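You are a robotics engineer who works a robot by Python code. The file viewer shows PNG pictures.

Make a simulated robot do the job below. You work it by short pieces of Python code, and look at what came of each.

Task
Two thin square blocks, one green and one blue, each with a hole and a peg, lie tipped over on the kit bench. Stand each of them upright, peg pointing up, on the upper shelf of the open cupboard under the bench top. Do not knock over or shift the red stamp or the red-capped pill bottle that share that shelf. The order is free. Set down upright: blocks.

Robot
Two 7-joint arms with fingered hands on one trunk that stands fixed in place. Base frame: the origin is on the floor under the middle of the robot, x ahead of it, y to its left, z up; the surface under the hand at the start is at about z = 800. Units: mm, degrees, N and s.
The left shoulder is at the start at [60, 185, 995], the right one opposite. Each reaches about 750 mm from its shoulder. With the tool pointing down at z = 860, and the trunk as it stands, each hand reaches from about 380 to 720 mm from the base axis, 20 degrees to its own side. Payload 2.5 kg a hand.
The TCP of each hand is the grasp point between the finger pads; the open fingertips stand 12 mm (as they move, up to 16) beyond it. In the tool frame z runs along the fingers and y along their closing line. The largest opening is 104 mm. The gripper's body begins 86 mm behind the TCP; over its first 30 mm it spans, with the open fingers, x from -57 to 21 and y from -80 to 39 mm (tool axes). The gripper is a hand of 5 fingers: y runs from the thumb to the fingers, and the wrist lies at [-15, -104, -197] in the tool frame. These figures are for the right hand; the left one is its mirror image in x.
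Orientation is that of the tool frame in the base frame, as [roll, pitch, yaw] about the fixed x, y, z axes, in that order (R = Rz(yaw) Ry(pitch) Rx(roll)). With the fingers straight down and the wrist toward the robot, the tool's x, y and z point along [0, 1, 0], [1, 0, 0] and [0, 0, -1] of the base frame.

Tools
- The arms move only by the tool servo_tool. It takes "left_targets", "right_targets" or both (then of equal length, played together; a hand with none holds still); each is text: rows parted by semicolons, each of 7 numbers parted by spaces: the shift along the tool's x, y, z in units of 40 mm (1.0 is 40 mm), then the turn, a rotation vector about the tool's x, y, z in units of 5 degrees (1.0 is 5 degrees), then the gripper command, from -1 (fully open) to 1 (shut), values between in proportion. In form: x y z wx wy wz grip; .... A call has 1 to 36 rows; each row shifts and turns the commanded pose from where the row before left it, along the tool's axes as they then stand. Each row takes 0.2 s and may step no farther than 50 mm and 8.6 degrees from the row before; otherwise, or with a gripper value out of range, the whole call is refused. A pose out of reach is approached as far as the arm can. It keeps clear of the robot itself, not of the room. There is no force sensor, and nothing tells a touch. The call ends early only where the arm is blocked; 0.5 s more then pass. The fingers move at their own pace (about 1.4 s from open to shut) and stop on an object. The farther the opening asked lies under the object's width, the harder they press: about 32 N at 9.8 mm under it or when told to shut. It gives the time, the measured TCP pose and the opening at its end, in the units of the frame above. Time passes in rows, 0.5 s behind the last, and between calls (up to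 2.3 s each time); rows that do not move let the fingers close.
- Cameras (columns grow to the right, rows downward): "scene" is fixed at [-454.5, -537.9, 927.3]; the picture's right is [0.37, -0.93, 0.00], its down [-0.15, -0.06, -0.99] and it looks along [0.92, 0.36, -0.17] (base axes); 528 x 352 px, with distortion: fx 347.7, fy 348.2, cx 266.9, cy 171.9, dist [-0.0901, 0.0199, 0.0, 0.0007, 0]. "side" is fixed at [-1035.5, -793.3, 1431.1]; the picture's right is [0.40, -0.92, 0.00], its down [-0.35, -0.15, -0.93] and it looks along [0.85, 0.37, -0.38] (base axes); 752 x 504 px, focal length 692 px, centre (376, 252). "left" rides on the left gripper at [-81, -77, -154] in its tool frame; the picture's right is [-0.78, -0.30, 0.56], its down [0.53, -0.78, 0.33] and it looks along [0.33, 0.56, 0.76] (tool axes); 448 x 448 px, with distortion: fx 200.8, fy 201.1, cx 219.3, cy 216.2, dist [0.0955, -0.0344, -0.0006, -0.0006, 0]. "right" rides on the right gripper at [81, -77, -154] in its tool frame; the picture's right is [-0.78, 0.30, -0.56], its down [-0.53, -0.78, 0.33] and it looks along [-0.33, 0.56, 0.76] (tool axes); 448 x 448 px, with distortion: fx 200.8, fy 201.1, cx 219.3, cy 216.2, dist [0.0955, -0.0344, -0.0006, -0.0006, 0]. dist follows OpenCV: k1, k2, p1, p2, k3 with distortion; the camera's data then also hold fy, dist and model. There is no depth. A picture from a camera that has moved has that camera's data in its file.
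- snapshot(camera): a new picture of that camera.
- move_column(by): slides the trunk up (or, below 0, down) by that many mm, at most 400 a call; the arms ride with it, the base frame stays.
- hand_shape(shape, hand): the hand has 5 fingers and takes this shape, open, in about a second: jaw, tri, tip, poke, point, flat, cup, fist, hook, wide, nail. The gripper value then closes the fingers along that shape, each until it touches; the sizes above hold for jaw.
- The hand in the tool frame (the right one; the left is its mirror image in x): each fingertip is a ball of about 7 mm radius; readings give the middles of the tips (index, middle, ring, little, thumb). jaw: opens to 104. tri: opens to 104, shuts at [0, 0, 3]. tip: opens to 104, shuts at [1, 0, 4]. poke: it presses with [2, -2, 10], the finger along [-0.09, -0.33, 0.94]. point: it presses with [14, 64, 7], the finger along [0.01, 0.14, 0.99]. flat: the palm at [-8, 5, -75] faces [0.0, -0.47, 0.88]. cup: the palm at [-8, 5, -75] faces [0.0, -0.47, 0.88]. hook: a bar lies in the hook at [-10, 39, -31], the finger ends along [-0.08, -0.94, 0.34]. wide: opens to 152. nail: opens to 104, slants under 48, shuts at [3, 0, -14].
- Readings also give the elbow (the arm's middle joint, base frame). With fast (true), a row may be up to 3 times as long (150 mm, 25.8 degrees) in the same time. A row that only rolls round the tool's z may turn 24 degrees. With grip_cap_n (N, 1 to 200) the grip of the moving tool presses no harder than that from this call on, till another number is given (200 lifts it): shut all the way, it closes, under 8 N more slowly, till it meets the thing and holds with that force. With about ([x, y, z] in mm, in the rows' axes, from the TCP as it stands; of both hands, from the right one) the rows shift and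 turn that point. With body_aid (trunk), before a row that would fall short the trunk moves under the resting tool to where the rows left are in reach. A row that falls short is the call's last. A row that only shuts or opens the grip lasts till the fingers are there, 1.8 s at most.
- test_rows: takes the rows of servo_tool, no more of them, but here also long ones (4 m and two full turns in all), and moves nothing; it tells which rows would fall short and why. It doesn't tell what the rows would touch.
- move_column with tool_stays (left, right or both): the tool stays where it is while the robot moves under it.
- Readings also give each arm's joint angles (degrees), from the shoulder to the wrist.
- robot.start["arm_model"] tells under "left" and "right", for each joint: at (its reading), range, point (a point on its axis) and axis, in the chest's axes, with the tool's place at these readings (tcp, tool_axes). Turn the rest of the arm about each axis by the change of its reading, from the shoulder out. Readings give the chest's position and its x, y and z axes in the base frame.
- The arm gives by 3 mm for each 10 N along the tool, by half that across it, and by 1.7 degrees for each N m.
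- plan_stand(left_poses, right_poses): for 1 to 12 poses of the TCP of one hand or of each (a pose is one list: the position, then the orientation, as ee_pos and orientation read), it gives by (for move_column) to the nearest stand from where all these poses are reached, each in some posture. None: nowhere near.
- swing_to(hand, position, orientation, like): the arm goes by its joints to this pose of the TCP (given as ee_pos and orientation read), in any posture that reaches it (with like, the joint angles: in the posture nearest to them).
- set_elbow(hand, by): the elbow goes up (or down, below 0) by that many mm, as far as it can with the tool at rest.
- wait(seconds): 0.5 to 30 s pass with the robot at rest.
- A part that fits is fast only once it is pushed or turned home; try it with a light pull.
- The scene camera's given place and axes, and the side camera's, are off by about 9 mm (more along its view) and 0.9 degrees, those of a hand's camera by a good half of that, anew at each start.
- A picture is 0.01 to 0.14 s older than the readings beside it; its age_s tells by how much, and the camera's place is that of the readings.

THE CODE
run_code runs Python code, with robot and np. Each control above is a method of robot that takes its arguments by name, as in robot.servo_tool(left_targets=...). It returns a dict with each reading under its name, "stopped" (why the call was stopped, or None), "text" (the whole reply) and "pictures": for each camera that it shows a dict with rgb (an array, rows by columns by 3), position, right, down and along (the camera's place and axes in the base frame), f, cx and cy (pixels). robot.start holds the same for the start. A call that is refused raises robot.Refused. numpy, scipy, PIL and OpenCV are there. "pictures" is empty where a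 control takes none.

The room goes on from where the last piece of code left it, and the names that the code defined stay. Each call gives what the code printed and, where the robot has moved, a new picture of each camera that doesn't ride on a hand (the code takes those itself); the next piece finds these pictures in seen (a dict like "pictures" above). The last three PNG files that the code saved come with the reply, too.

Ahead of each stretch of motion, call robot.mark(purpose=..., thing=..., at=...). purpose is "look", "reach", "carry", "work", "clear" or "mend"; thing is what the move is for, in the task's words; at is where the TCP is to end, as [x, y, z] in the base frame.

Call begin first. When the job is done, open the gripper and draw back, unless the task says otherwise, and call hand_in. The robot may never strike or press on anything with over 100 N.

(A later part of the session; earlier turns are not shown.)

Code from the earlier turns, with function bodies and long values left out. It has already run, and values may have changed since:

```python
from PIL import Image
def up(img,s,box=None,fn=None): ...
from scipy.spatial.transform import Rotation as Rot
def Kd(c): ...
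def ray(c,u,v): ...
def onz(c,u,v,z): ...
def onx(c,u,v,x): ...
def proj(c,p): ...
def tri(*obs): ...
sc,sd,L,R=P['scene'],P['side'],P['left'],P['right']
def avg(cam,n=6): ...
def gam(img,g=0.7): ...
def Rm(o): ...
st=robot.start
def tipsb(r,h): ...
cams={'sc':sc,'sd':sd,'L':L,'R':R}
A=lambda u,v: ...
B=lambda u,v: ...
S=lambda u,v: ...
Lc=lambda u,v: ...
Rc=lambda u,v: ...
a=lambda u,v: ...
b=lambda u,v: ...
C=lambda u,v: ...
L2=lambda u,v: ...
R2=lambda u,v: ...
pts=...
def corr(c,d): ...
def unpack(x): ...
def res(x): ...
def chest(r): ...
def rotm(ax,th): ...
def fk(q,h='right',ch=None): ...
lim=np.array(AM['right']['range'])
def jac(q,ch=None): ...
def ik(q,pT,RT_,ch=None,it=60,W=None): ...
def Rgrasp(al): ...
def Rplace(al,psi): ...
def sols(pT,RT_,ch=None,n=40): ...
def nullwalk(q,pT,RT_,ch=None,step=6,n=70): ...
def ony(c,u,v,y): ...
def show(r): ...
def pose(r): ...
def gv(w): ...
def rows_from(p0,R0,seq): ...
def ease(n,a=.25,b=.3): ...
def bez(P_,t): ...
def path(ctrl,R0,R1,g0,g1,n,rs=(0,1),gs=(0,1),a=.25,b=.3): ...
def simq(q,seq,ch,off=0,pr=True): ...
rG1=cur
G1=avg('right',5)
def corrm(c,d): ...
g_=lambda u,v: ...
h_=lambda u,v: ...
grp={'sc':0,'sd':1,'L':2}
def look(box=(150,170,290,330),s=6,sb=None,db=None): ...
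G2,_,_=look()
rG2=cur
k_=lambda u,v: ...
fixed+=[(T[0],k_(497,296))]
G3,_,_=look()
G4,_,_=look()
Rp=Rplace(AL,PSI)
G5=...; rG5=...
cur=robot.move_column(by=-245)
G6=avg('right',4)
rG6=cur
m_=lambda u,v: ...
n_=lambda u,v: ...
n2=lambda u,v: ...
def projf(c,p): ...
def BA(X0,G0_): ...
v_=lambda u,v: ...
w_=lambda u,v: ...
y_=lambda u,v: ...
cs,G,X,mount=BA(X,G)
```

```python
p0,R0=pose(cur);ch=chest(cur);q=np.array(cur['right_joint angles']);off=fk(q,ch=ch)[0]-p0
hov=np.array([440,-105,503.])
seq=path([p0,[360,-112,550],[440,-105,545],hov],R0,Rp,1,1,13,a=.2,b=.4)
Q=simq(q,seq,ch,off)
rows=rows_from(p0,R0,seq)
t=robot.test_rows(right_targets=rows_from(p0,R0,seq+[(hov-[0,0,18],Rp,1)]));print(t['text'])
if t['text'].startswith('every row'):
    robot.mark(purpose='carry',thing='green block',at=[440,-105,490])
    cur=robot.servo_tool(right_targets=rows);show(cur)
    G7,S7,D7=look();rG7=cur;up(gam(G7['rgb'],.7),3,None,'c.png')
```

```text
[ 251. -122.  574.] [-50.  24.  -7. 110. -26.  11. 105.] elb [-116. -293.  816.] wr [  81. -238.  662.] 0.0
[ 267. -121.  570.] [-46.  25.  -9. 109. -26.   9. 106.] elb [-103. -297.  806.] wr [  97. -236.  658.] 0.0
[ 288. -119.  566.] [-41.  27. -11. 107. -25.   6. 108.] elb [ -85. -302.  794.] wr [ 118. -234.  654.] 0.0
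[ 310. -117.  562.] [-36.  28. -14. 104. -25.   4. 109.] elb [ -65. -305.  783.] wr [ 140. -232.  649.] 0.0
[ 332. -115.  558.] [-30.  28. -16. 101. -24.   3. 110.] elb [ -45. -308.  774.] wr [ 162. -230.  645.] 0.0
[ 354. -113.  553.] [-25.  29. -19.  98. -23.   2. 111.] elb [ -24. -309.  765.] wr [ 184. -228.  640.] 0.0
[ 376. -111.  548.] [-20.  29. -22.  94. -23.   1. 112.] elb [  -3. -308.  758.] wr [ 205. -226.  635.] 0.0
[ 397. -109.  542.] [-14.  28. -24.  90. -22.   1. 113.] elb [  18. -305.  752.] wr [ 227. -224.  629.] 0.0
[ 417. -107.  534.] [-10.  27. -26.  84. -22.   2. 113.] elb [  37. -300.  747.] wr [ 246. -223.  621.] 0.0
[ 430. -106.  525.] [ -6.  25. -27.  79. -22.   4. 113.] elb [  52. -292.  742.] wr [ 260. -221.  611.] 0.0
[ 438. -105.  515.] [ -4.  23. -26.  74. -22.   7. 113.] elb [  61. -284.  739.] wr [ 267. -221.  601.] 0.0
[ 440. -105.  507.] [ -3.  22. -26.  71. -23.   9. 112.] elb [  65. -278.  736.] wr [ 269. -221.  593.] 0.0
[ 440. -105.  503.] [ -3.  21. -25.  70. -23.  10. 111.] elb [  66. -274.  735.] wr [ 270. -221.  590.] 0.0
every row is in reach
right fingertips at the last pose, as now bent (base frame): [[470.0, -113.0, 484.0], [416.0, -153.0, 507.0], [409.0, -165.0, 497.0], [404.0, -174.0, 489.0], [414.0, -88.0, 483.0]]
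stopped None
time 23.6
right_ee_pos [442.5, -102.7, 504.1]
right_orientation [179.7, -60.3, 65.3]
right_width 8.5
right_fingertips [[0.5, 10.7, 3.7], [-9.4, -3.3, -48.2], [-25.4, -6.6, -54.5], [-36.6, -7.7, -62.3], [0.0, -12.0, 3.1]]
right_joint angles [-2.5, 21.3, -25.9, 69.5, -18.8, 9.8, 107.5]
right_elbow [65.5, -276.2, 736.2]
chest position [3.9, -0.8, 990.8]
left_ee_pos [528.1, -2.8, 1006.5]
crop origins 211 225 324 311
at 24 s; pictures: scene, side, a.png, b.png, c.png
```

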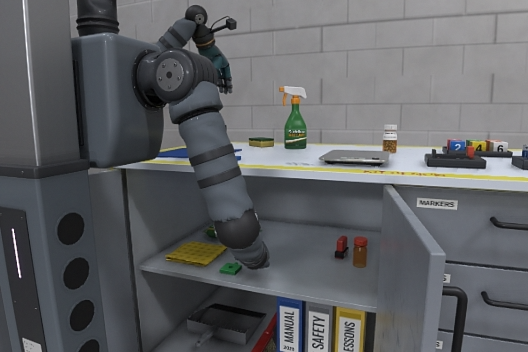

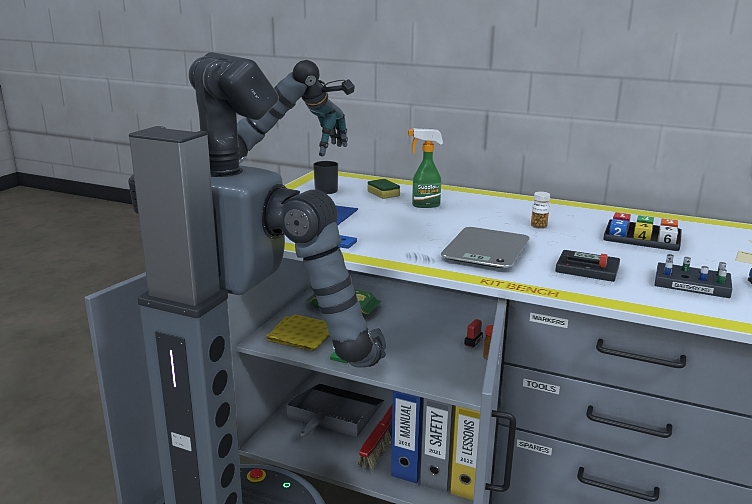

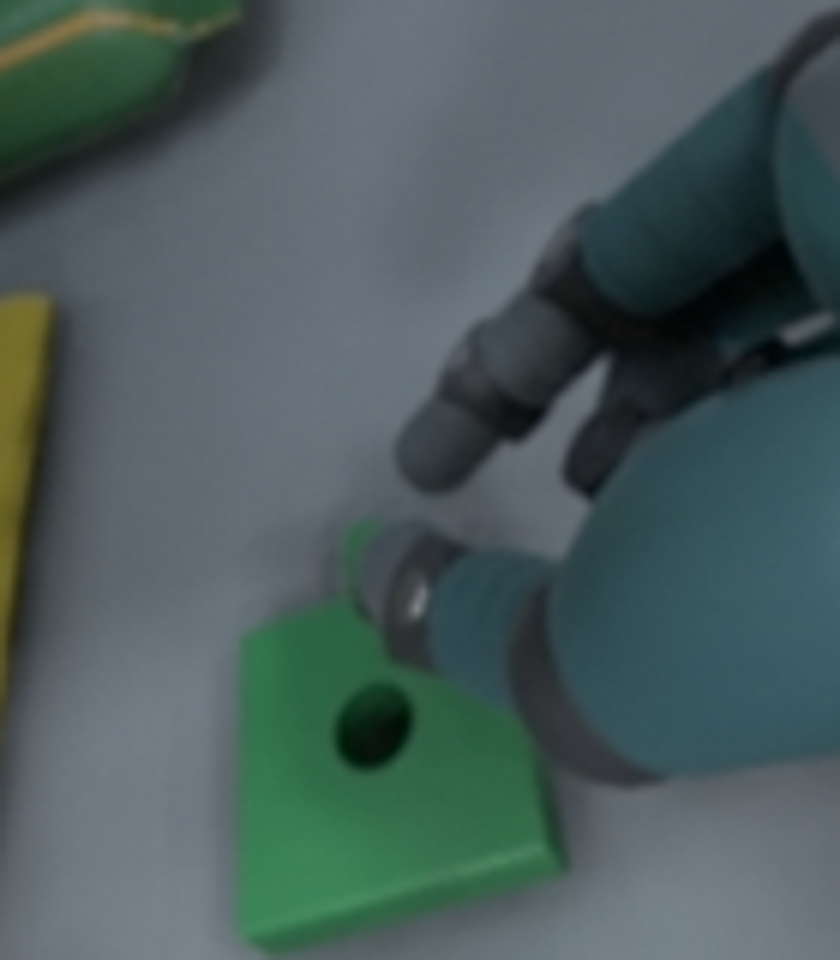

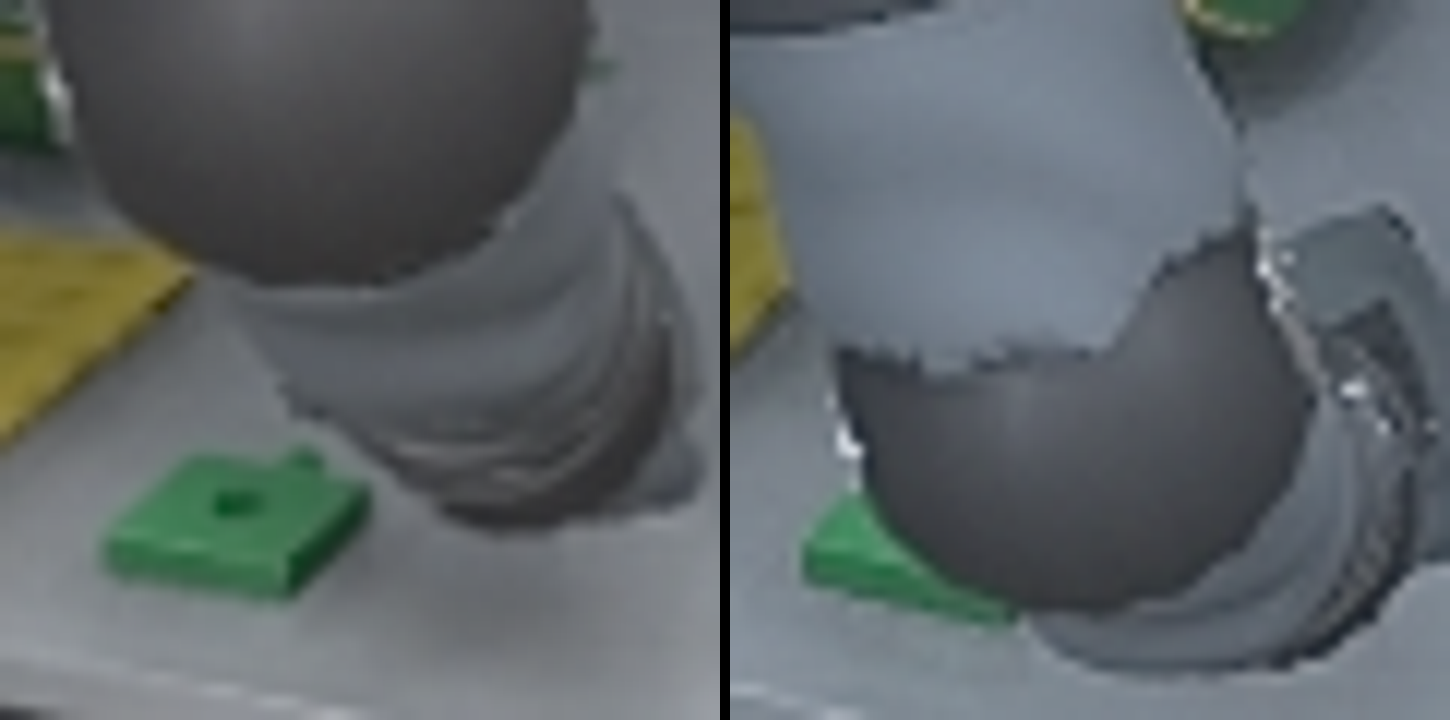

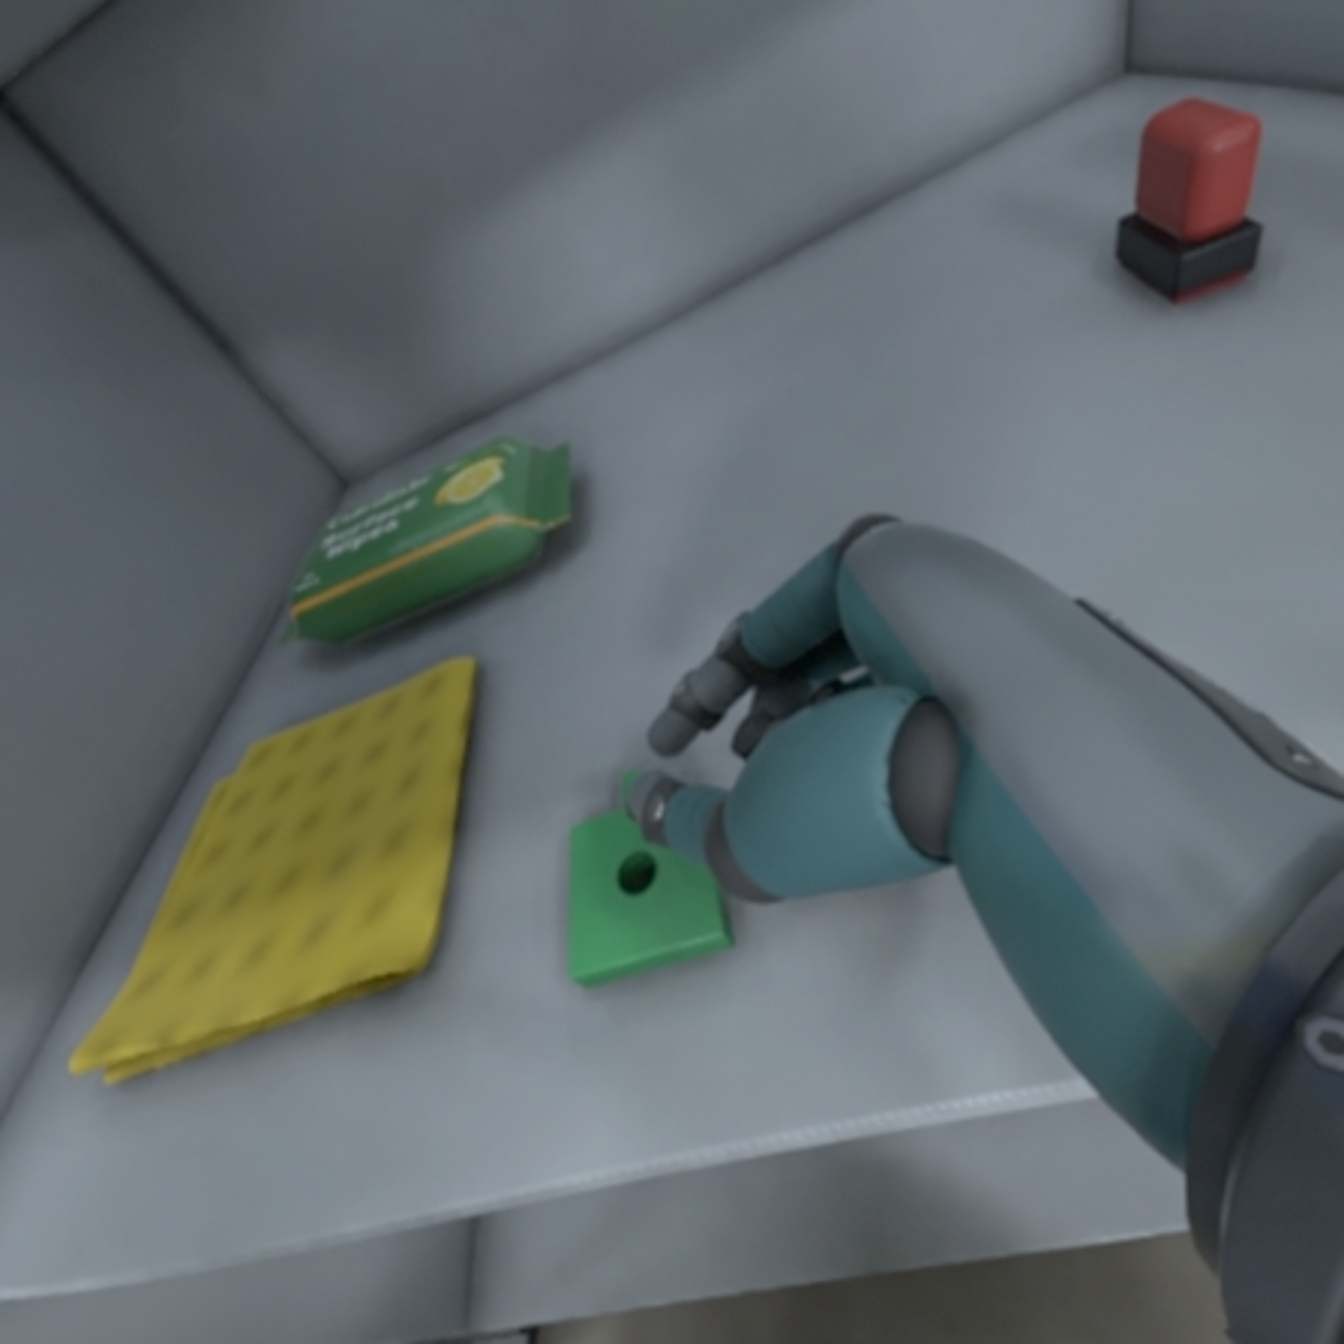

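```python
G8=avg('right',5)
up(gam(G8['rgb'],.7),10,(170,225,270,340),'a.png')
ims=[up(gam(g['rgb'],.7),8,(180,200,260,310)) for g in (G3,G4,G5,G6)]
W=Image.new('RGB',(640*4,880))
for i,im in enumerate(ims):W.paste(im,(640*i,0))
W.resize((1920,660)).save('b.png')
up(gam(G8['rgb'],.7),8,(350,15,440,115),'c.png')
c8=corrm(G8,mount)
for z in(464,467.5,471):
    g=np.array([onz(c8,150+u/6,170+v/6,z) for u,v in[(241,637),(238,935),(548,850),(373,726)]]);print(z,g.tolist(),np.linalg.norm(g[0]-g[1]),np.linalg.norm(g[2]-g[1]))
```

```text
464 [[457.33450950914863, -47.074614288085186, 464.0], [406.5218366694296, -47.04566547006584, 464.0], [405.8207211869836, -98.99193806126038, 464.0], [432.38302418611096, -72.54388387191243, 464.0]] 50.81268108602797 51.9510038309022
467.5 [[454.98110488989676, -49.04463872040492, 467.5], [405.1465042663352, -49.016247126263266, 467.5], [404.45888426710974, -99.96262730647095, 467.5], [430.50990043347093, -74.02366082159442, 467.5]] 49.83460871114067 50.95102035023041
471 [[452.6277002706448, -51.01466315272468, 471.0], [403.77117186324085, -50.986828782460705, 471.0], [403.09704734723584, -100.93331655168151, 471.0], [428.6367766808309, -75.50343777127641, 471.0]] 48.856536336253306 49.9510368695586
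at 24 s; pictures: a.png, b.png, c.png
```

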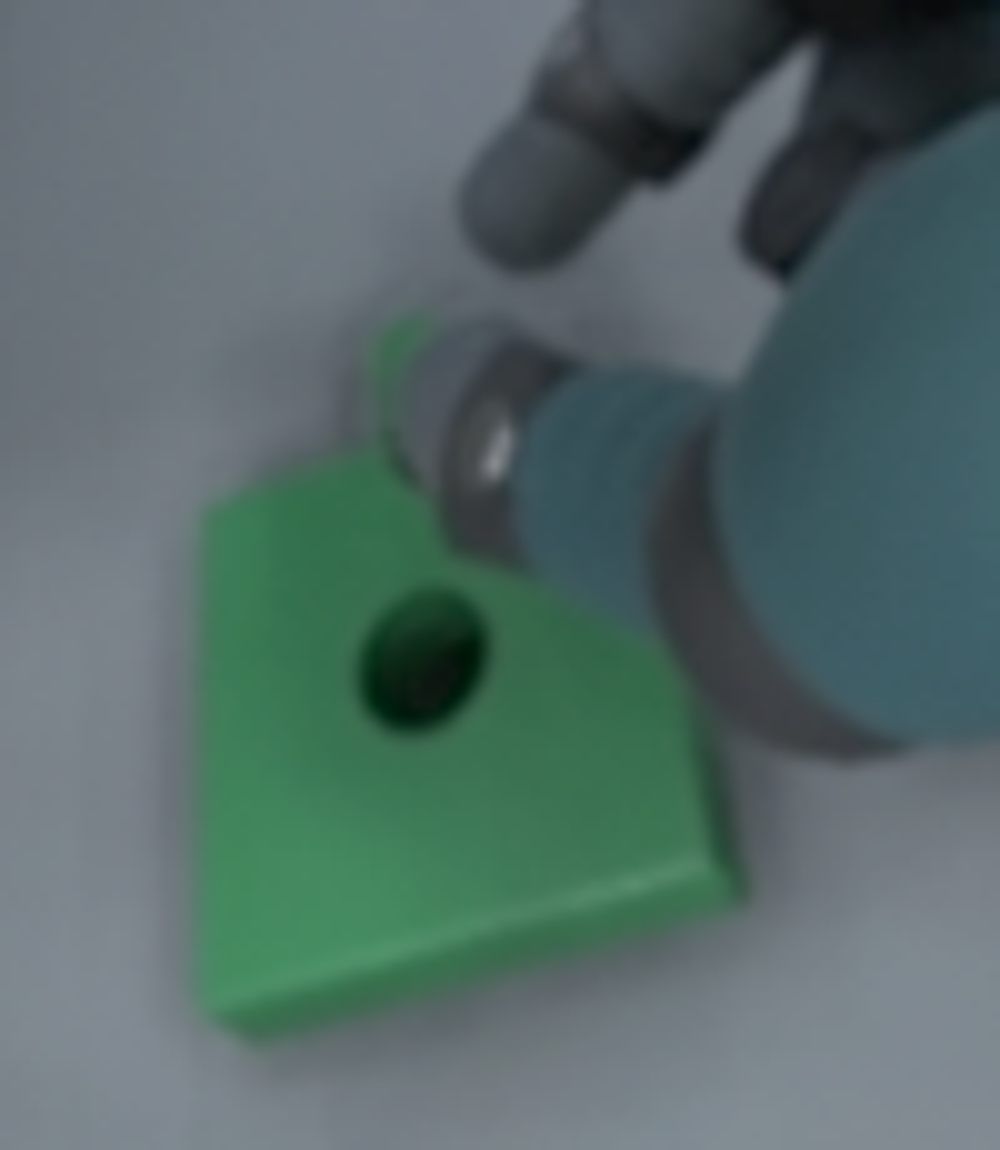

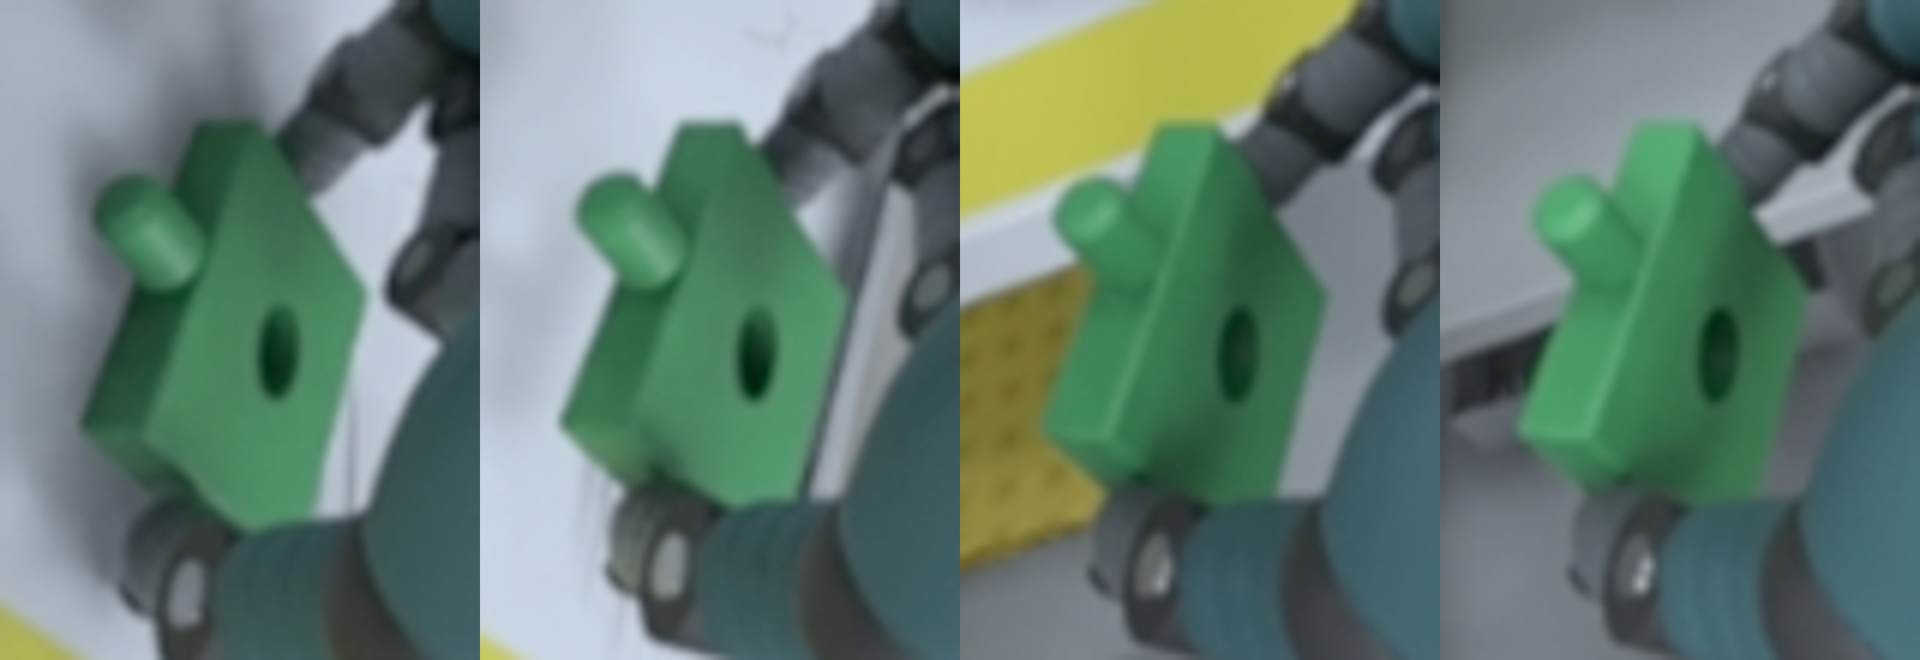

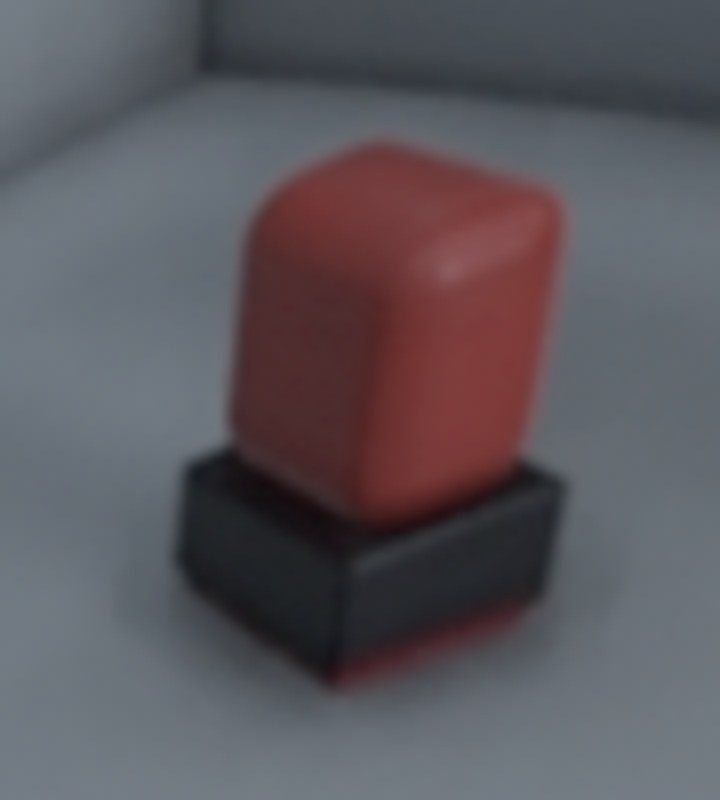

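```python
cams['G8']=G8
z_=lambda u,v:('G8',170+u/10,225+v/10);s7=lambda u,v:('sc',211+u/12,225+v/12);z2=lambda u,v:('G8',350+u/8,15+v/8);z3=lambda u,v:('G8',u/3,v/3)
pts['h1']=([z_(200,514),s7(186,455)],{2:('zh',0)});pts['h2']=([z_(195,1015),s7(100,541),('sd',324+(803-730)/12,311+553/12)],{2:('zh',0)})
pts['h3']=([z_(714,868),s7(290,566)],{2:('zh',0)});pts['hh']=([z_(424,664),s7(238,501)],{2:('zh',0)})
pts['h2l']=([z_(252,1047),s7(103,577),('sd',324+(803-730)/12,311+584/12)],{2:('zs',0)});pts['h3l']=([z_(749,899),s7(290,602),('sd',324+(1015-730)/12,311+625/12)],{2:('zs',0)})
pts['stamp'][0].append(z2(435,648));pts['shBL'][0].append(z3(347,486));pts['shBR'][0].append(z2(206,72))
pts['yc3'][0].append(z3(70,1067));pts['yc2'][0].append(z3(475,657))
pts['sf4']=([z3(1075,1080)],{0:('xs',0),2:('zs',0)});pts['sf5']=([z3(400,1216)],{0:('xs',0),2:('zs',0)})
pts.pop('e11',None)
G['zh']=468.
cs,G,X,mount=BA(X,G)
for n in ['h1','h2','h3','hh','h2l','h3l','stamp','g1','g3']:print(n,X[n])
SPH=np.array([(0,-45,3,8),(0,-52,-20,10),(6,-52,-60,18),(8,43,3,7),(-8,43,3,7),(10,55,-40,9),(-11,60,-40,9),(-30,35,-42,9),(-46,30,-55,9),(11,35,-85,13),(-46,25,-88,13),(-15,-20,-110,38),(-15,-65,-145,35),(-15,-104,-197,35),(85,-80,-160,25),(45,-90,-170,18)],float)
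BOX={'bench':([304,-1400,780],[950,240,801]),'shelf':([357,-520,442],[940,220,457]),'binders':([355,-520,120],[700,-240,442]),'cloth':([420,10,456],[580,170,468]),'lwall':([335,220,100],[940,240,780]),'rwall':([320,-540,100],[940,-510,780]),'door':([-70,-600,100],[320,-512,776]),'ldoor':([-60,222,100],[335,310,776])}
def bd(c,b): return np.linalg.norm(np.maximum(0,np.maximum(np.array(b[0])-c,c-np.array(b[1]))),axis=-1)
def clear(seq,Q,ch,h='right',extra={},sph=None):
    best={};sph=SPH if sph is None else sph
    for i,((p,Rr,g),q) in enumerate(zip(seq,Q)):
        s=sph[:,:3]*([1,1,1] if h=='right' else [-1,1,1]);pt=fk(q,h,ch)[2]
        C_=np.vstack([p+s@Rr.T,np.linspace(pt[1],pt[3],6),np.linspace(pt[4],pt[5],6)]);r_=np.r_[sph[:,3],[52]*6,np.linspace(47,36,6)]
        for k,b_ in {**BOX,**extra}.items():
            d=bd(C_,b_)-r_;j=int(np.argmin(d))
            if k not in best or d[j]<best[k][0]:best[k]=(round(float(d[j])),'row%d'%i,'part%d'%j)
    return {k:v for k,v in best.items() if v[0]<120}
RgE=np.array([[-1,0,0],[0,1,0],[0,0,-1.]]).T
def RpE(psi): return Rm([0,0,psi])@np.array([[0,0,-1.],[0,1,0],[1,0,0]]).T
p0,R0=pose(cur);q=np.array(cur['right_joint angles']);ch=chest(cur);off=fk(q,ch=ch)[0]-p0
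for dz in(-90,-130):
    qq=q.copy()
    for d in np.linspace(0,dz,8):
        ch2=(ch[0]+[0,0,d],ch[1]);qq,e=ik(qq,p0+off,R0,ch2)
    print(dz,'after trunk',qq.round(0),fk(qq,ch=ch2)[2][3])
    pre=np.array([438,-74.5,497.])
    s1=path([p0,[440,-90,525],pre],R0,RgE,-1,gv(70),20,a=.15,b=.15)+[(np.array([438,-74.5,468.]),RgE,0)]
    Q=simq(qq,s1,ch2,off,dz==-90);print(clear(s1,Q,ch2,extra={'blk':([405,-100,456],[473,-49,468])}))
    s2=path([s1[-1][0],[438,-80,530],[438,-180,530],[438,-200,491]],RgE,RpE(0),1,1,18,rs=(.1,.9))
    Q2=simq(Q[-1],s2,ch2,off,dz==-90);print(clear(s2,Q2,ch2),Q[-1].round(0),Q2[-1].round(0))
```

```text
226 530 [[-6.88, -1.89, -4.24, -0.02, 0.75, 0.77], [2.88, 3.32, -5.51, 0.08, 0.22, -0.35], [4.87, -2.36, 4.38, -0.23, 0.13, -0.48], [-3.39, 3.33, 5.52, 0.39, -0.09, 0.43], [0.33, -0.2, 0.24, 0.09, 0.06, 0.0], [0.08, -0.18, 0.47, 0.0, -0.01, -0.04], [0.0, -0.26, -0.28, 0.03, 0.03, 0.02], [-0.62, 0.26, 0.16, 0.02, -0.08, -0.06], [-0.35, -0.62, -0.19, -0.01, -0.03, 0.06], [0.41, 1.15, -0.15, -0.07, 0.02, 0.09]]
{'zb': (811.5, 0.5), 'zt': (800.1, 0.5), 'xd': (321.5, 2.9), 'xs': (360.4, 1.0), 'yl': (223.7, 1.7), 'zs': (455.7, 1.0), 'xb': (945.1, 3.1), 'zd': (774.4, 1.6), 'xe': (303.9, 0.9), 'zu': (780.7, 0.8), 'xw': (338.0, 2.1), 'yaw': (-0.4, 0.1), 'zh': (465.5, 1.5)}
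bh sc [-1.2  0.3]
e1 R [ 0.3 -1.2]
e4 sd [ 0.1 -1.6]
wl1 sc [ 1.1 -0.1]
h1 [454.3 -48.1 465.5]
h2 [403.8 -48.3 465.3]
h3 [403.6 -99.9 465.5]
hh [429.4 -73.9 465.6]
h2l [403.5 -48.9 455.7]
h3l [404.1 -99.9 455.9]
stamp [ 625.6 -373.6  455.7]
g1 [ 425.4 -199.3  811.4]
g3 [ 373.9 -250.7  811.4]
-90 after trunk [ -5.  36. -32.  97. -13. -10. 114.] [  59.4 -335.3  676.6]
[ 442. -102.  505.] [ -3.  38. -33.  97. -12.  -9. 114.] elb [  65. -341.  681.] wr [ 273. -223.  591.] 0.0
[ 442. -101.  506.] [ -0.  41. -37.  96. -12.  -6. 113.] elb [  76. -351.  689.] wr [ 280. -230.  593.] 0.0
[ 442. -100.  508.] [  5.  44. -42.  95. -11.  -3. 112.] elb [  92. -363.  701.] wr [ 290. -239.  597.] 0.0
[442. -99. 509.] [ 10.  48. -49.  94. -11.  -0. 111.] elb [ 108. -373.  713.] wr [ 300. -247.  601.] 0.0
[441. -97. 511.] [ 17.  50. -55.  92. -12.   3. 111.] elb [ 125. -380.  726.] wr [ 312. -253.  607.] 0.0
[441. -95. 512.] [ 23.  52. -62.  91. -13.   6. 110.] elb [ 141. -385.  738.] wr [ 324. -258.  613.] 0.0
[441. -93. 513.] [ 30.  53. -69.  89. -15.   9. 111.] elb [ 156. -387.  750.] wr [ 336. -261.  619.] 0.0
[440. -91. 513.] [ 37.  53. -76.  88. -18.  12. 111.] elb [ 171. -387.  761.] wr [ 349. -262.  626.] 0.0
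[440. -89. 513.] [ 42.  52. -82.  86. -21.  15. 112.] elb [ 185. -385.  770.] wr [ 361. -261.  632.] 0.0
[440. -87. 512.] [ 48.  51. -86.  85. -25.  18. 112.] elb [ 198. -382.  778.] wr [ 374. -259.  639.] 0.0
[439. -85. 511.] [ 52.  50. -90.  83. -28.  20. 112.] elb [ 210. -378.  785.] wr [ 386. -256.  646.] 0.0
[439. -84. 509.] [ 56.  48. -94.  81. -32.  23. 112.] elb [ 221. -373.  792.] wr [ 397. -251.  652.] 0.0
[439. -82. 508.] [ 59.  47. -97.  80. -35.  26. 112.] elb [ 231. -367.  797.] wr [ 408. -244.  659.] 0.0
[439. -81. 506.] [ 62.  45. -99.  79. -39.  29. 111.] elb [ 241. -360.  803.] wr [ 418. -236.  666.] 0.0
[439. -79. 504.] [  65.   43. -101.   78.  -42.   31.  110.] elb [ 251. -353.  808.] wr [ 427. -227.  672.] 0.0
[438. -78. 503.] [  68.   41. -104.   77.  -45.   33.  109.] elb [ 260. -345.  814.] wr [ 435. -216.  679.] 0.0
[438. -77. 501.] [  70.   38. -106.   76.  -48.   35.  108.] elb [ 268. -337.  819.] wr [ 442. -205.  685.] 0.0
[438. -76. 499.] [  72.   36. -108.   75.  -51.   37.  107.] elb [ 276. -328.  824.] wr [ 447. -192.  690.] 0.0
[438. -75. 498.] [  73.   35. -109.   75.  -53.   38.  107.] elb [ 282. -322.  827.] wr [ 450. -183.  694.] 0.0
[438. -74. 497.] [  74.   34. -110.   75.  -54.   39.  106.] elb [ 284. -318.  829.] wr [ 451. -178.  695.] 0.0
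[438. -74. 468.] [  69.   31. -108.   69.  -53.   39.  102.] elb [ 283. -308.  809.] wr [ 451. -178.  666.] 0.0
{'bench': (-47, 'row18', 'part22'), 'shelf': (0, 'row20', 'part0'), 'binders': (65, 'row0', 'part10'), 'cloth': (34, 'row20', 'part3'), 'rwall': (118, 'row12', 'part21'), 'door': (73, 'row7', 'part21'), 'blk': (10, 'row20', 'part3')}
[438. -75. 471.] [  69.   32. -108.   70.  -53.   39.  102.] elb [ 283. -309.  811.] wr [ 451. -178.  669.] 0.0
[438. -76. 476.] [  70.   32. -109.   71.  -54.   39.  103.] elb [ 283. -311.  814.] wr [ 451. -179.  674.] 0.0
[438. -78. 483.] [  71.   33. -109.   72.  -54.   39.  104.] elb [ 283. -315.  819.] wr [ 451. -181.  681.] 0.0
[438. -83. 492.] [  74.   38. -112.   82.  -60.   30.  107.] elb [ 275. -334.  833.] wr [ 427. -186.  691.] 0.0
[438. -90. 500.] [  78.   42. -118.   91.  -69.   19.  112.] elb [ 267. -350.  848.] wr [ 400. -193.  696.] 0.0
[438. -99. 507.] [  89.   40. -137.   98.  -85.    1.  130.] elb [ 276. -346.  884.] wr [ 373. -203.  696.] 0.0
[ 438. -110.  512.] [  94.   39. -147.  103.  -56.  -14.   99.] elb [ 279. -344.  899.] wr [ 348. -213.  691.] 0.0
[ 438. -120.  515.] [  91.   43. -147.  106.  -54.  -22.   87.] elb [ 266. -359.  889.] wr [ 324. -224.  680.] 0.0
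[ 438. -132.  517.] [  87.   46. -147.  108.  -59.  -30.   82.] elb [ 255. -371.  876.] wr [ 303. -235.  665.] 0.0
[ 438. -143.  518.] [  83.   48. -147.  107.  -66.  -39.   79.] elb [ 245. -378.  861.] wr [ 283. -246.  645.] 0.0
[ 438. -154.  517.] [  77.   49. -146.  104.  -73.  -48.   77.] elb [ 238. -381.  844.] wr [ 267. -257.  622.] 0.0
[ 438. -165.  515.] [  71.   49. -145.   99.  -79.  -57.   77.] elb [ 232. -379.  825.] wr [ 255. -268.  595.] 0.0
[ 438. -176.  511.] [  65.   47. -144.   92.  -83.  -66.   76.] elb [ 229. -372.  803.] wr [ 245. -279.  566.] 0.0
[ 438. -185.  506.] [  58.   44. -143.   83.  -87.  -74.   76.] elb [ 224. -362.  780.] wr [ 240. -289.  536.] 0.0
[ 438. -192.  501.] [  54.   42. -142.   76.  -88.  -79.   77.] elb [ 221. -355.  766.] wr [ 239. -295.  517.] 0.0
[ 438. -197.  496.] [  53.   41. -142.   74.  -88.  -79.   78.] elb [ 220. -353.  762.] wr [ 239. -300.  513.] 0.0
[ 438. -199.  493.] [  52.   41. -141.   73.  -88.  -80.   79.] elb [ 219. -351.  759.] wr [ 239. -302.  509.] 0.0
[ 438. -200.  491.] [  52.   41. -141.   72.  -88.  -80.   80.] elb [ 219. -351.  758.] wr [ 239. -303.  507.] 0.0
{'bench': (-47, 'row3', 'part22'), 'shelf': (3, 'row0', 'part0'), 'binders': (25, 'row17', 'part2'), 'cloth': (35, 'row0', 'part3'), 'rwall': (112, 'row11', 'part21'), 'door': (90, 'row11', 'part21')} [  69.   31. -108.   69.  -53.   39.  102.] [  52.   41. -141.   72.  -88.  -80.   80.]
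-130 after trunk [ -4.  42. -33. 107.  -9. -17. 116.] [  64.5 -357.5  653.3]
{'bench': (-47, 'row16', 'part22'), 'shelf': (0, 'row20', 'part0'), 'binders': (65, 'row0', 'part10'), 'cloth': (34, 'row20', 'part3'), 'rwall': (103, 'row11', 'part21'), 'door': (56, 'row6', 'part21'), 'blk': (10, 'row20', 'part3')}
{'bench': (-47, 'row2', 'part22'), 'shelf': (3, 'row0', 'part0'), 'binders': (25, 'row17', 'part2'), 'cloth': (35, 'row0', 'part3'), 'rwall': (103, 'row11', 'part21'), 'door': (63, 'row11', 'part21')} [  83.   32. -123.   77.  -39.   34.  100.] [  59.   49. -140.   85.  -91.  -75.   75.]
at 24 s; pictures: none, as the robot has not moved
```

```python
gE=np.array([437,-74,467.])
for dz in(-110,):
    ch2=(ch[0]+[0,0,dz],ch[1])
    qg,e=ik([20,20,-20,80,-120,75,90],gE+off,RgE,ch2,it=200);print(e)
    w=nullwalk(qg,gE+off,RgE,ch2,step=14,n=12)
    for x in w:
        pt=fk(x,ch=ch2)[2]
        if pt[3][2]>740 or x[1]<-5: continue
        print('grasp',x.round(0),pt[3].round(0),{k:v[0] for k,v in clear([(gE,RgE,0)],[x],ch2).items() if k in('bench','door')})
        for psi,yy in[(0,-200),(-20,-200),(20,-200),(0,-80)]:
            s2=path([gE,[437,-80,525],[437,yy,525],[437,yy,491]],RgE,RpE(psi),1,1,30,rs=(.1,.9))
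            Q2=simq(x,s2,ch2,off,False);c=clear(s2,Q2,ch2)
            print('     ',psi,yy,Q2[-1].round(0),fk(Q2[-1],ch=ch2)[2][3].round(0),'min|q6|',np.abs(np.array(Q2)[:,5]).min().round(),'mrg',min((np.array(Q2)-lim[:,0]).min(),(lim[:,1]-np.array(Q2)).min()).round(),{k:v[0] for k,v in c.items() if k in('bench','door','binders')})
```

```text
1.235863892602756e-06
grasp [ 49.  33. -69.  73. -88.  58. 114.] [ 244. -314.  730.] {'bench': 26}
      0 -200 [  -5.   44.  -37.   79. -164.  -41.  108.] [  57. -363.  678.] min|q6| 2.0 mrg 0.0 {'bench': 16, 'binders': 25, 'door': 52}
      -20 -200 [ -18.   23.  -17.   88. -164.  -26.   91.] [   1. -286.  637.] min|q6| 3.0 mrg 0.0 {'bench': 13, 'binders': 27, 'door': 65}
      20 -200 [ -1.  32. -11.  61. -40.  68. -33.] [  77. -324.  650.] min|q6| 21.0 mrg 41.0 {'bench': 18, 'binders': 16, 'door': 53}
      0 -80 [  -5.   29.  -39.   85. -164.  -27.   94.] [  54. -303.  638.] min|q6| 2.0 mrg 0.0 {'bench': 24, 'binders': 87, 'door': 84}
grasp [ 44.  31. -59.  73. -94.  63. 114.] [ 235. -306.  714.] {'bench': 43}
      0 -200 [  -4.   45.  -40.   79. -160.  -41.  105.] [  62. -367.  681.] min|q6| 3.0 mrg 4.0 {'bench': 32, 'binders': 25, 'door': 56}
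      -20 -200 [ -18.   23.  -17.   88. -164.  -26.   91.] [   1. -286.  637.] min|q6| 3.0 mrg 0.0 {'bench': 30, 'binders': 27, 'door': 73}
      20 -200 [ -1.  30.  -7.  61. -44.  70. -31.] [  75. -317.  646.] min|q6| 25.0 mrg 41.0 {'bench': 33, 'binders': 16, 'door': 60}
      0 -80 [  -5.   29.  -39.   85. -164.  -27.   94.] [  54. -303.  638.] min|q6| 2.0 mrg 0.0 {'bench': 39, 'binders': 87, 'door': 92}
grasp [  39.   28.  -49.   73. -101.   69.  113.] [ 225. -295.  697.] {'bench': 55}
      0 -200 [   2.   49.  -52.   79. -148.  -44.   98.] [  79. -378.  693.] min|q6| 3.0 mrg 16.0 {'bench': 46, 'binders': 25, 'door': 59}
      -20 -200 [ -18.   23.  -17.   88. -164.  -26.   91.] [   1. -286.  637.] min|q6| 3.0 mrg 0.0 {'bench': 43, 'binders': 27, 'door': 85}
      20 -200 [ -1.  28.  -3.  61. -48.  72. -29.] [  75. -308.  641.] min|q6| 31.0 mrg 41.0 {'bench': 47, 'binders': 16, 'door': 74}
      0 -80 [  -5.   29.  -39.   85. -164.  -27.   94.] [  54. -303.  638.] min|q6| 2.0 mrg 0.0 {'bench': 52, 'binders': 87, 'door': 105}
grasp [  35.   24.  -40.   73. -108.   74.  112.] [ 217. -281.  682.] {'bench': 67}
      0 -200 [  11.   53.  -67.   79. -134.  -48.   90.] [ 102. -387.  707.] min|q6| 6.0 mrg 30.0 {'bench': 51, 'binders': 25, 'door': 50}
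      -20 -200 [ -18.   23.  -17.   88. -164.  -26.   91.] [   1. -286.  637.] min|q6| 3.0 mrg 0.0 {'bench': 46, 'binders': 27, 'door': 104}
      20 -200 [ -1.  25.   2.  61. -54.  74. -28.] [  74. -299.  636.] min|q6| 39.0 mrg 39.0 {'bench': 55, 'binders': 16, 'door': 95}
      0 -80 [  -5.   30.  -41.   85. -161.  -27.   92.] [  56. -306.  639.] min|q6| 2.0 mrg 3.0 {'bench': 64, 'binders': 87}
grasp [  31.   19.  -31.   73. -115.   79.  110.] [ 209. -263.  669.] {'bench': 77}
      0 -200 [-14.  14.   8.  79. -54.  52. -29.] [  15. -254.  623.] min|q6| 12.0 mrg 33.0 {'bench': 51, 'binders': 25, 'door': 90}
      -20 -200 [ -18.   23.  -17.   88. -164.  -26.   91.] [   1. -286.  637.] min|q6| 3.0 mrg 0.0 {'bench': 46, 'binders': 27}
      20 -200 [ -1.  22.   7.  61. -59.  76. -26.] [  75. -288.  631.] min|q6| 48.0 mrg 34.0 {'bench': 55, 'binders': 16, 'door': 112}
      0 -80 [  -0.   33.  -49.   85. -147.  -29.   82.] [  72. -319.  647.] min|q6| 3.0 mrg 17.0 {'bench': 65, 'binders': 87}
grasp [  29.   14.  -23.   73. -122.   85.  107.] [ 203. -243.  658.] {'bench': 79}
      0 -200 [-14.  12.  11.  79. -57.  54. -28.] [  16. -244.  621.] min|q6| 27.0 mrg 28.0 {'bench': 51, 'binders': 25}
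      -20 -200 [ -18.   24.  -18.   88. -161.  -27.   89.] [   3. -289.  638.] min|q6| 3.0 mrg 3.0 {'bench': 46, 'binders': 27}
      20 -200 [ -1.  19.  12.  61. -65.  79. -24.] [  77. -276.  627.] min|q6| 56.0 mrg 28.0 {'bench': 55, 'binders': 16, 'door': 112}
      0 -80 [   6.   37.  -60.   85. -131.  -34.   72.] [  94. -332.  657.] min|q6| 4.0 mrg 29.0 {'bench': 65, 'binders': 87, 'door': 117}
grasp [  27.    9.  -14.   73. -129.   90.  103.] [ 198. -221.  651.] {'bench': 78}
      0 -200 [-13.   9.  15.  79. -63.  57. -25.] [  19. -229.  617.] min|q6| 38.0 mrg 23.0 {'bench': 51, 'binders': 25}
      -20 -200 [ -16.   29.  -25.   88. -146.  -29.   78.] [  14. -309.  645.] min|q6| 3.0 mrg 18.0 {'bench': 46, 'binders': 27}
      20 -200 [  0.  16.  18.  61. -71.  83. -23.] [  81. -263.  623.] min|q6| 64.0 mrg 23.0 {'bench': 55, 'binders': 16, 'door': 112}
      0 -80 [  10.   39.  -66.   85. -124.  -37.   68.] [ 107. -338.  663.] min|q6| 12.0 mrg 24.0 {'bench': 65, 'binders': 87, 'door': 108}
grasp [  26.    3.   -6.   73. -137.   94.   99.] [ 196. -198.  647.] {'bench': 78}
      0 -200 [-12.   5.  20.  79. -69.  61. -23.] [  24. -212.  614.] min|q6| 48.0 mrg 18.0 {'bench': 51, 'binders': 25}
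      -20 -200 [ -12.   35.  -35.   88. -130.  -34.   68.] [  31. -330.  655.] min|q6| 5.0 mrg 18.0 {'bench': 46, 'binders': 27}
      20 -200 [  2.  12.  24.  61. -77.  86. -22.] [  86. -250.  620.] min|q6| 72.0 mrg 18.0 {'bench': 55, 'binders': 16, 'door': 112}
      0 -80 [-16.   0.  -0.  85. -65.  41. -32.] [   6. -184.  616.] min|q6| 23.0 mrg 20.0 {'bench': 65, 'binders': 87}
grasp [  26.   -2.    2.   73. -145.   98.   95.] [ 195. -174.  646.] {'bench': 78}
      0 -200 [-10.   0.  26.  79. -76.  66. -22.] [  31. -194.  612.] min|q6| 56.0 mrg 15.0 {'bench': 51, 'binders': 25}
      -20 -200 [  -9.   38.  -41.   88. -123.  -37.   64.] [  42. -341.  661.] min|q6| 11.0 mrg 15.0 {'bench': 46, 'binders': 27, 'door': 118}
      20 -200 [  3.   9.  30.  61. -83.  90. -21.] [  93. -237.  617.] min|q6| 79.0 mrg 15.0 {'bench': 55, 'binders': 16, 'door': 112}
      0 -80 [-16.  -5.   5.  85. -72.  46. -30.] [   7. -164.  616.] min|q6| 35.0 mrg 16.0 {'bench': 65, 'binders': 87}
at 24 s; pictures: none, as the robot has not moved
```

```python
dz=-110;qq=q.copy()
for d in np.linspace(0,dz,8):
    ch2=(ch[0]+[0,0,d],ch[1]);qq,e=ik(qq,p0+off,R0,ch2)
print('after trunk',qq.round(0),fk(qq,ch=ch2)[2][3])
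pre=np.array([437,-74,500.]);ex={'blk':([403,-100,456],[472,-48,467])}
qpre,e=ik([29,14,-23,73,-122,85,107],pre+off,RgE,ch2);print(qpre)
def jpath(qa,qb,ch_,n=16,h='right',off_=0):
    Q=[qa+(qb-qa)*t for t in np.linspace(0,1,n)];return [(fk(x,h,ch_)[0]-off_,fk(x,h,ch_)[1],0) for x in Q],Q
s,Q=jpath(qq,qpre,ch2,off_=off)
print('joint',np.array([x[0] for x in s]).round(0).tolist(),clear(s,Q,ch2,extra=ex))
for x in nullwalk(qq,p0+off,R0,ch2,step=14,n=14):
    pt=fk(x,ch=ch2)[2]
    if pt[3][2]>690 or x[1]<-12:continue
    s1=path([p0,[440,-90,525],pre],R0,RgE,-1,gv(70),22,a=.15,b=.15)
    Q=simq(x,s1,ch2,off,False);print(x.round(0),pt[3].round(0),'->',Q[-1].round(0),fk(Q[-1],ch=ch2)[2][3].round(0),{k:v[0] for k,v in clear(s1,Q,ch2,extra=ex).items()})
```

```text
after trunk [ -4.  39. -33. 102. -11. -14. 115.] [  61.5 -346.8  664.8]
[  29.8   15.3  -21.9   79.2 -121.    89.2  111.7]
joint [[442.0, -103.0, 504.0], [457.0, -89.0, 531.0], [465.0, -73.0, 554.0], [469.0, -57.0, 573.0], [468.0, -41.0, 586.0], [464.0, -27.0, 593.0], [459.0, -14.0, 595.0], [453.0, -4.0, 591.0], [448.0, 2.0, 583.0], [443.0, 5.0, 571.0], [439.0, 2.0, 557.0], [437.0, -5.0, 542.0], [436.0, -16.0, 528.0], [436.0, -32.0, 515.0], [437.0, -52.0, 506.0], [437.0, -74.0, 500.0]] {'bench': (46, 'row15', 'part27'), 'shelf': (25, 'row0', 'part8'), 'binders': (62, 'row0', 'part10'), 'cloth': (37, 'row14', 'part3'), 'door': (113, 'row0', 'part21'), 'blk': (21, 'row14', 'part0')}
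[-12.  -6.  13. 102.  53. -43.   7.] [  22. -160.  614.] -> [ 32.  20. -29.  79.  65. -85. -66.] [ 212. -266.  672.] {'bench': 45, 'shelf': 27, 'binders': 64, 'cloth': 43, 'blk': 24}
[-13.   1.   6. 102.  53. -37.  14.] [  17. -193.  614.] -> [ 34.  23. -35.  79.  70. -80. -64.] [ 217. -280.  682.] {'bench': 45, 'shelf': 27, 'binders': 64, 'cloth': 43, 'blk': 24}
[-14.   8.   0. 102.  52. -31.  23.] [  16. -224.  617.] -> [ 37.  27. -42.  79.  75. -76. -63.] [ 222. -294.  694.] {'bench': 45, 'shelf': 27, 'binders': 64, 'cloth': 43, 'blk': 24}
[-14.  15.  -5. 102.  49. -25.  32.] [  18. -251.  622.] -> [ 41.  30. -50.  79.  80. -71. -62.] [ 229. -306.  708.] {'bench': 37, 'shelf': 27, 'binders': 64, 'cloth': 43, 'door': 112, 'blk': 24}
[-13.  20. -10. 102.  44. -21.  42.] [  23. -274.  628.] -> [ 47.  33. -60.  79.  87. -65. -61.] [ 239. -318.  727.] {'bench': 23, 'shelf': 27, 'binders': 64, 'cloth': 43, 'door': 76, 'blk': 24}
[-12.  24. -14. 102.  38. -18.  52.] [  29. -291.  634.] -> [  96.   22. -147.   79.    1.   29.   74.] [ 315. -276.  892.] {'bench': -47, 'shelf': 27, 'binders': 64, 'cloth': 43, 'rwall': 107, 'door': 61, 'blk': 24}
[-11.  28. -18. 102.  30. -16.  63.] [  34. -305.  640.] -> [  96.   22. -147.   79.    1.   29.   74.] [ 315. -276.  892.] {'bench': -47, 'shelf': 27, 'binders': 64, 'cloth': 43, 'rwall': 107, 'door': 61, 'blk': 24}
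[-10.  31. -21. 102.  22. -15.  73.] [  40. -316.  645.] -> [  95.   24. -143.   79.   -7.   29.   80.] [ 312. -284.  885.] {'bench': -47, 'shelf': 27, 'binders': 64, 'cloth': 43, 'rwall': 107, 'door': 62, 'blk': 24}
[ -8.  33. -24. 102.  14. -14.  84.] [  45. -325.  650.] -> [  92.   27. -138.   79.  -17.   30.   87.] [ 308. -294.  876.] {'bench': -47, 'shelf': 27, 'binders': 64, 'cloth': 43, 'rwall': 107, 'door': 62, 'blk': 24}
[ -7.  35. -27. 102.   6. -13.  94.] [  50. -333.  655.] -> [  89.   29. -132.   79.  -27.   31.   94.] [ 303. -303.  866.] {'bench': -47, 'shelf': 27, 'binders': 64, 'cloth': 43, 'rwall': 107, 'door': 62, 'blk': 24}
[ -6.  37. -30. 102.  -3. -13. 105.] [  56. -340.  660.] -> [  86.   32. -125.   79.  -38.   33.  100.] [ 297. -312.  852.] {'bench': -47, 'shelf': 27, 'binders': 64, 'cloth': 43, 'rwall': 108, 'door': 63, 'blk': 24}
[ -4.  39. -33. 102. -11. -14. 115.] [  61. -347.  665.] -> [  81.   34. -117.   79.  -48.   37.  106.] [ 290. -321.  837.] {'bench': -47, 'shelf': 27, 'binders': 64, 'cloth': 43, 'rwall': 109, 'door': 63, 'blk': 24}
[ -2.  41. -36. 102. -19. -14. 126.] [  68. -354.  670.] -> [  76.   36. -108.   79.  -58.   41.  111.] [ 282. -327.  819.] {'bench': -46, 'shelf': 27, 'binders': 64, 'cloth': 43, 'rwall': 111, 'door': 64, 'blk': 24}
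[ -0.  44. -40. 102. -27. -15. 136.] [  76. -361.  677.] -> [ 70.  37. -98.  79. -66.  45. 115.] [ 273. -331.  801.] {'bench': -33, 'shelf': 27, 'binders': 64, 'cloth': 43, 'rwall': 115, 'door': 65, 'blk': 24}
[  3.  46. -45. 102. -34. -17. 146.] [  85. -368.  684.] -> [ 64.  37. -89.  79. -74.  50. 117.] [ 265. -332.  783.] {'bench': -19, 'shelf': 27, 'binders': 64, 'cloth': 43, 'door': 66, 'blk': 24}
at 24 s; pictures: none, as the robot has not moved
```

```python
robot.mark(purpose='mend',thing='green block',at=[437,-74,467])
cur=robot.hand_shape(shape='tri',hand='right');show(cur)
cur=robot.move_column(by=-110,tool_stays='right');show(cur);print(cur['left_elbow'])
p0,R0=pose(cur);q=np.array(cur['right_joint angles']);ch=chest(cur);off=fk(q,ch=ch)[0]-p0
qpre,e=ik([29,14,-23,73,-122,85,107],pre+off,RgE,ch);print(qpre,off)
s,Q=jpath(q,qpre,ch,off_=off)
print('joint',np.array([x[0] for x in s]).round(0).tolist(),clear(s,Q,ch,extra=ex))
print(Rot.from_matrix(RgE).as_euler('xyz',degrees=True))
up(gam(avg('right',2)['rgb'],.7),2.5,None,'a.png')
```

```text
stopped None
time 24.6
right_ee_pos [441.7, -104.2, 502.6]
right_orientation [179.9, -60.3, 65.1]
right_width 94.1
right_fingertips [[6.8, 51.6, 4.5], [-8.5, 51.9, 2.8], [-25.4, -6.6, -54.5], [-36.6, -7.7, -62.3], [0.4, -58.2, 1.7]]
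right_joint angles [-2.3, 21.3, -26.0, 69.2, -18.8, 9.9, 107.6]
right_elbow [68.2, -272.8, 735.2]
chest position [3.9, -0.8, 990.8]
left_ee_pos [528.1, -2.8, 1006.5]
stopped None
time 26.9
right_ee_pos [443.0, -103.5, 504.0]
right_orientation [179.9, -60.3, 65.1]
right_width 97.7
right_fingertips [[8.8, 57.7, 3.1], [-9.0, 58.9, 4.3], [-25.4, -6.6, -54.5], [-36.6, -7.7, -62.3], [-0.4, -59.3, 1.8]]
right_joint angles [-3.9, 39.6, -33.2, 102.1, -13.2, -13.6, 117.9]
right_elbow [59.6, -351.3, 666.8]
chest position [3.6, -1.2, 880.9]
left_ee_pos [529.7, -3.0, 896.1]
[329.6, 169.9, 919.0]
[  29.6   15.3  -22.    79.2 -121.1   89.1  111.7] [-2.8  1.7  0.4]
joint [[443.0, -104.0, 504.0], [457.0, -89.0, 530.0], [465.0, -73.0, 553.0], [468.0, -57.0, 571.0], [467.0, -41.0, 583.0], [463.0, -26.0, 590.0], [458.0, -14.0, 591.0], [452.0, -4.0, 587.0], [447.0, 2.0, 579.0], [443.0, 4.0, 568.0], [439.0, 1.0, 554.0], [437.0, -6.0, 540.0], [437.0, -18.0, 526.0], [436.0, -33.0, 514.0], [437.0, -52.0, 505.0], [437.0, -74.0, 500.0]] {'bench': (46, 'row15', 'part27'), 'shelf': (25, 'row0', 'part8'), 'binders': (62, 'row0', 'part10'), 'cloth': (37, 'row14', 'part3'), 'door': (112, 'row0', 'part21'), 'blk': (21, 'row14', 'part0')}
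[180.   0. 180.]
at 27 s; pictures: scene, side, a.png
```

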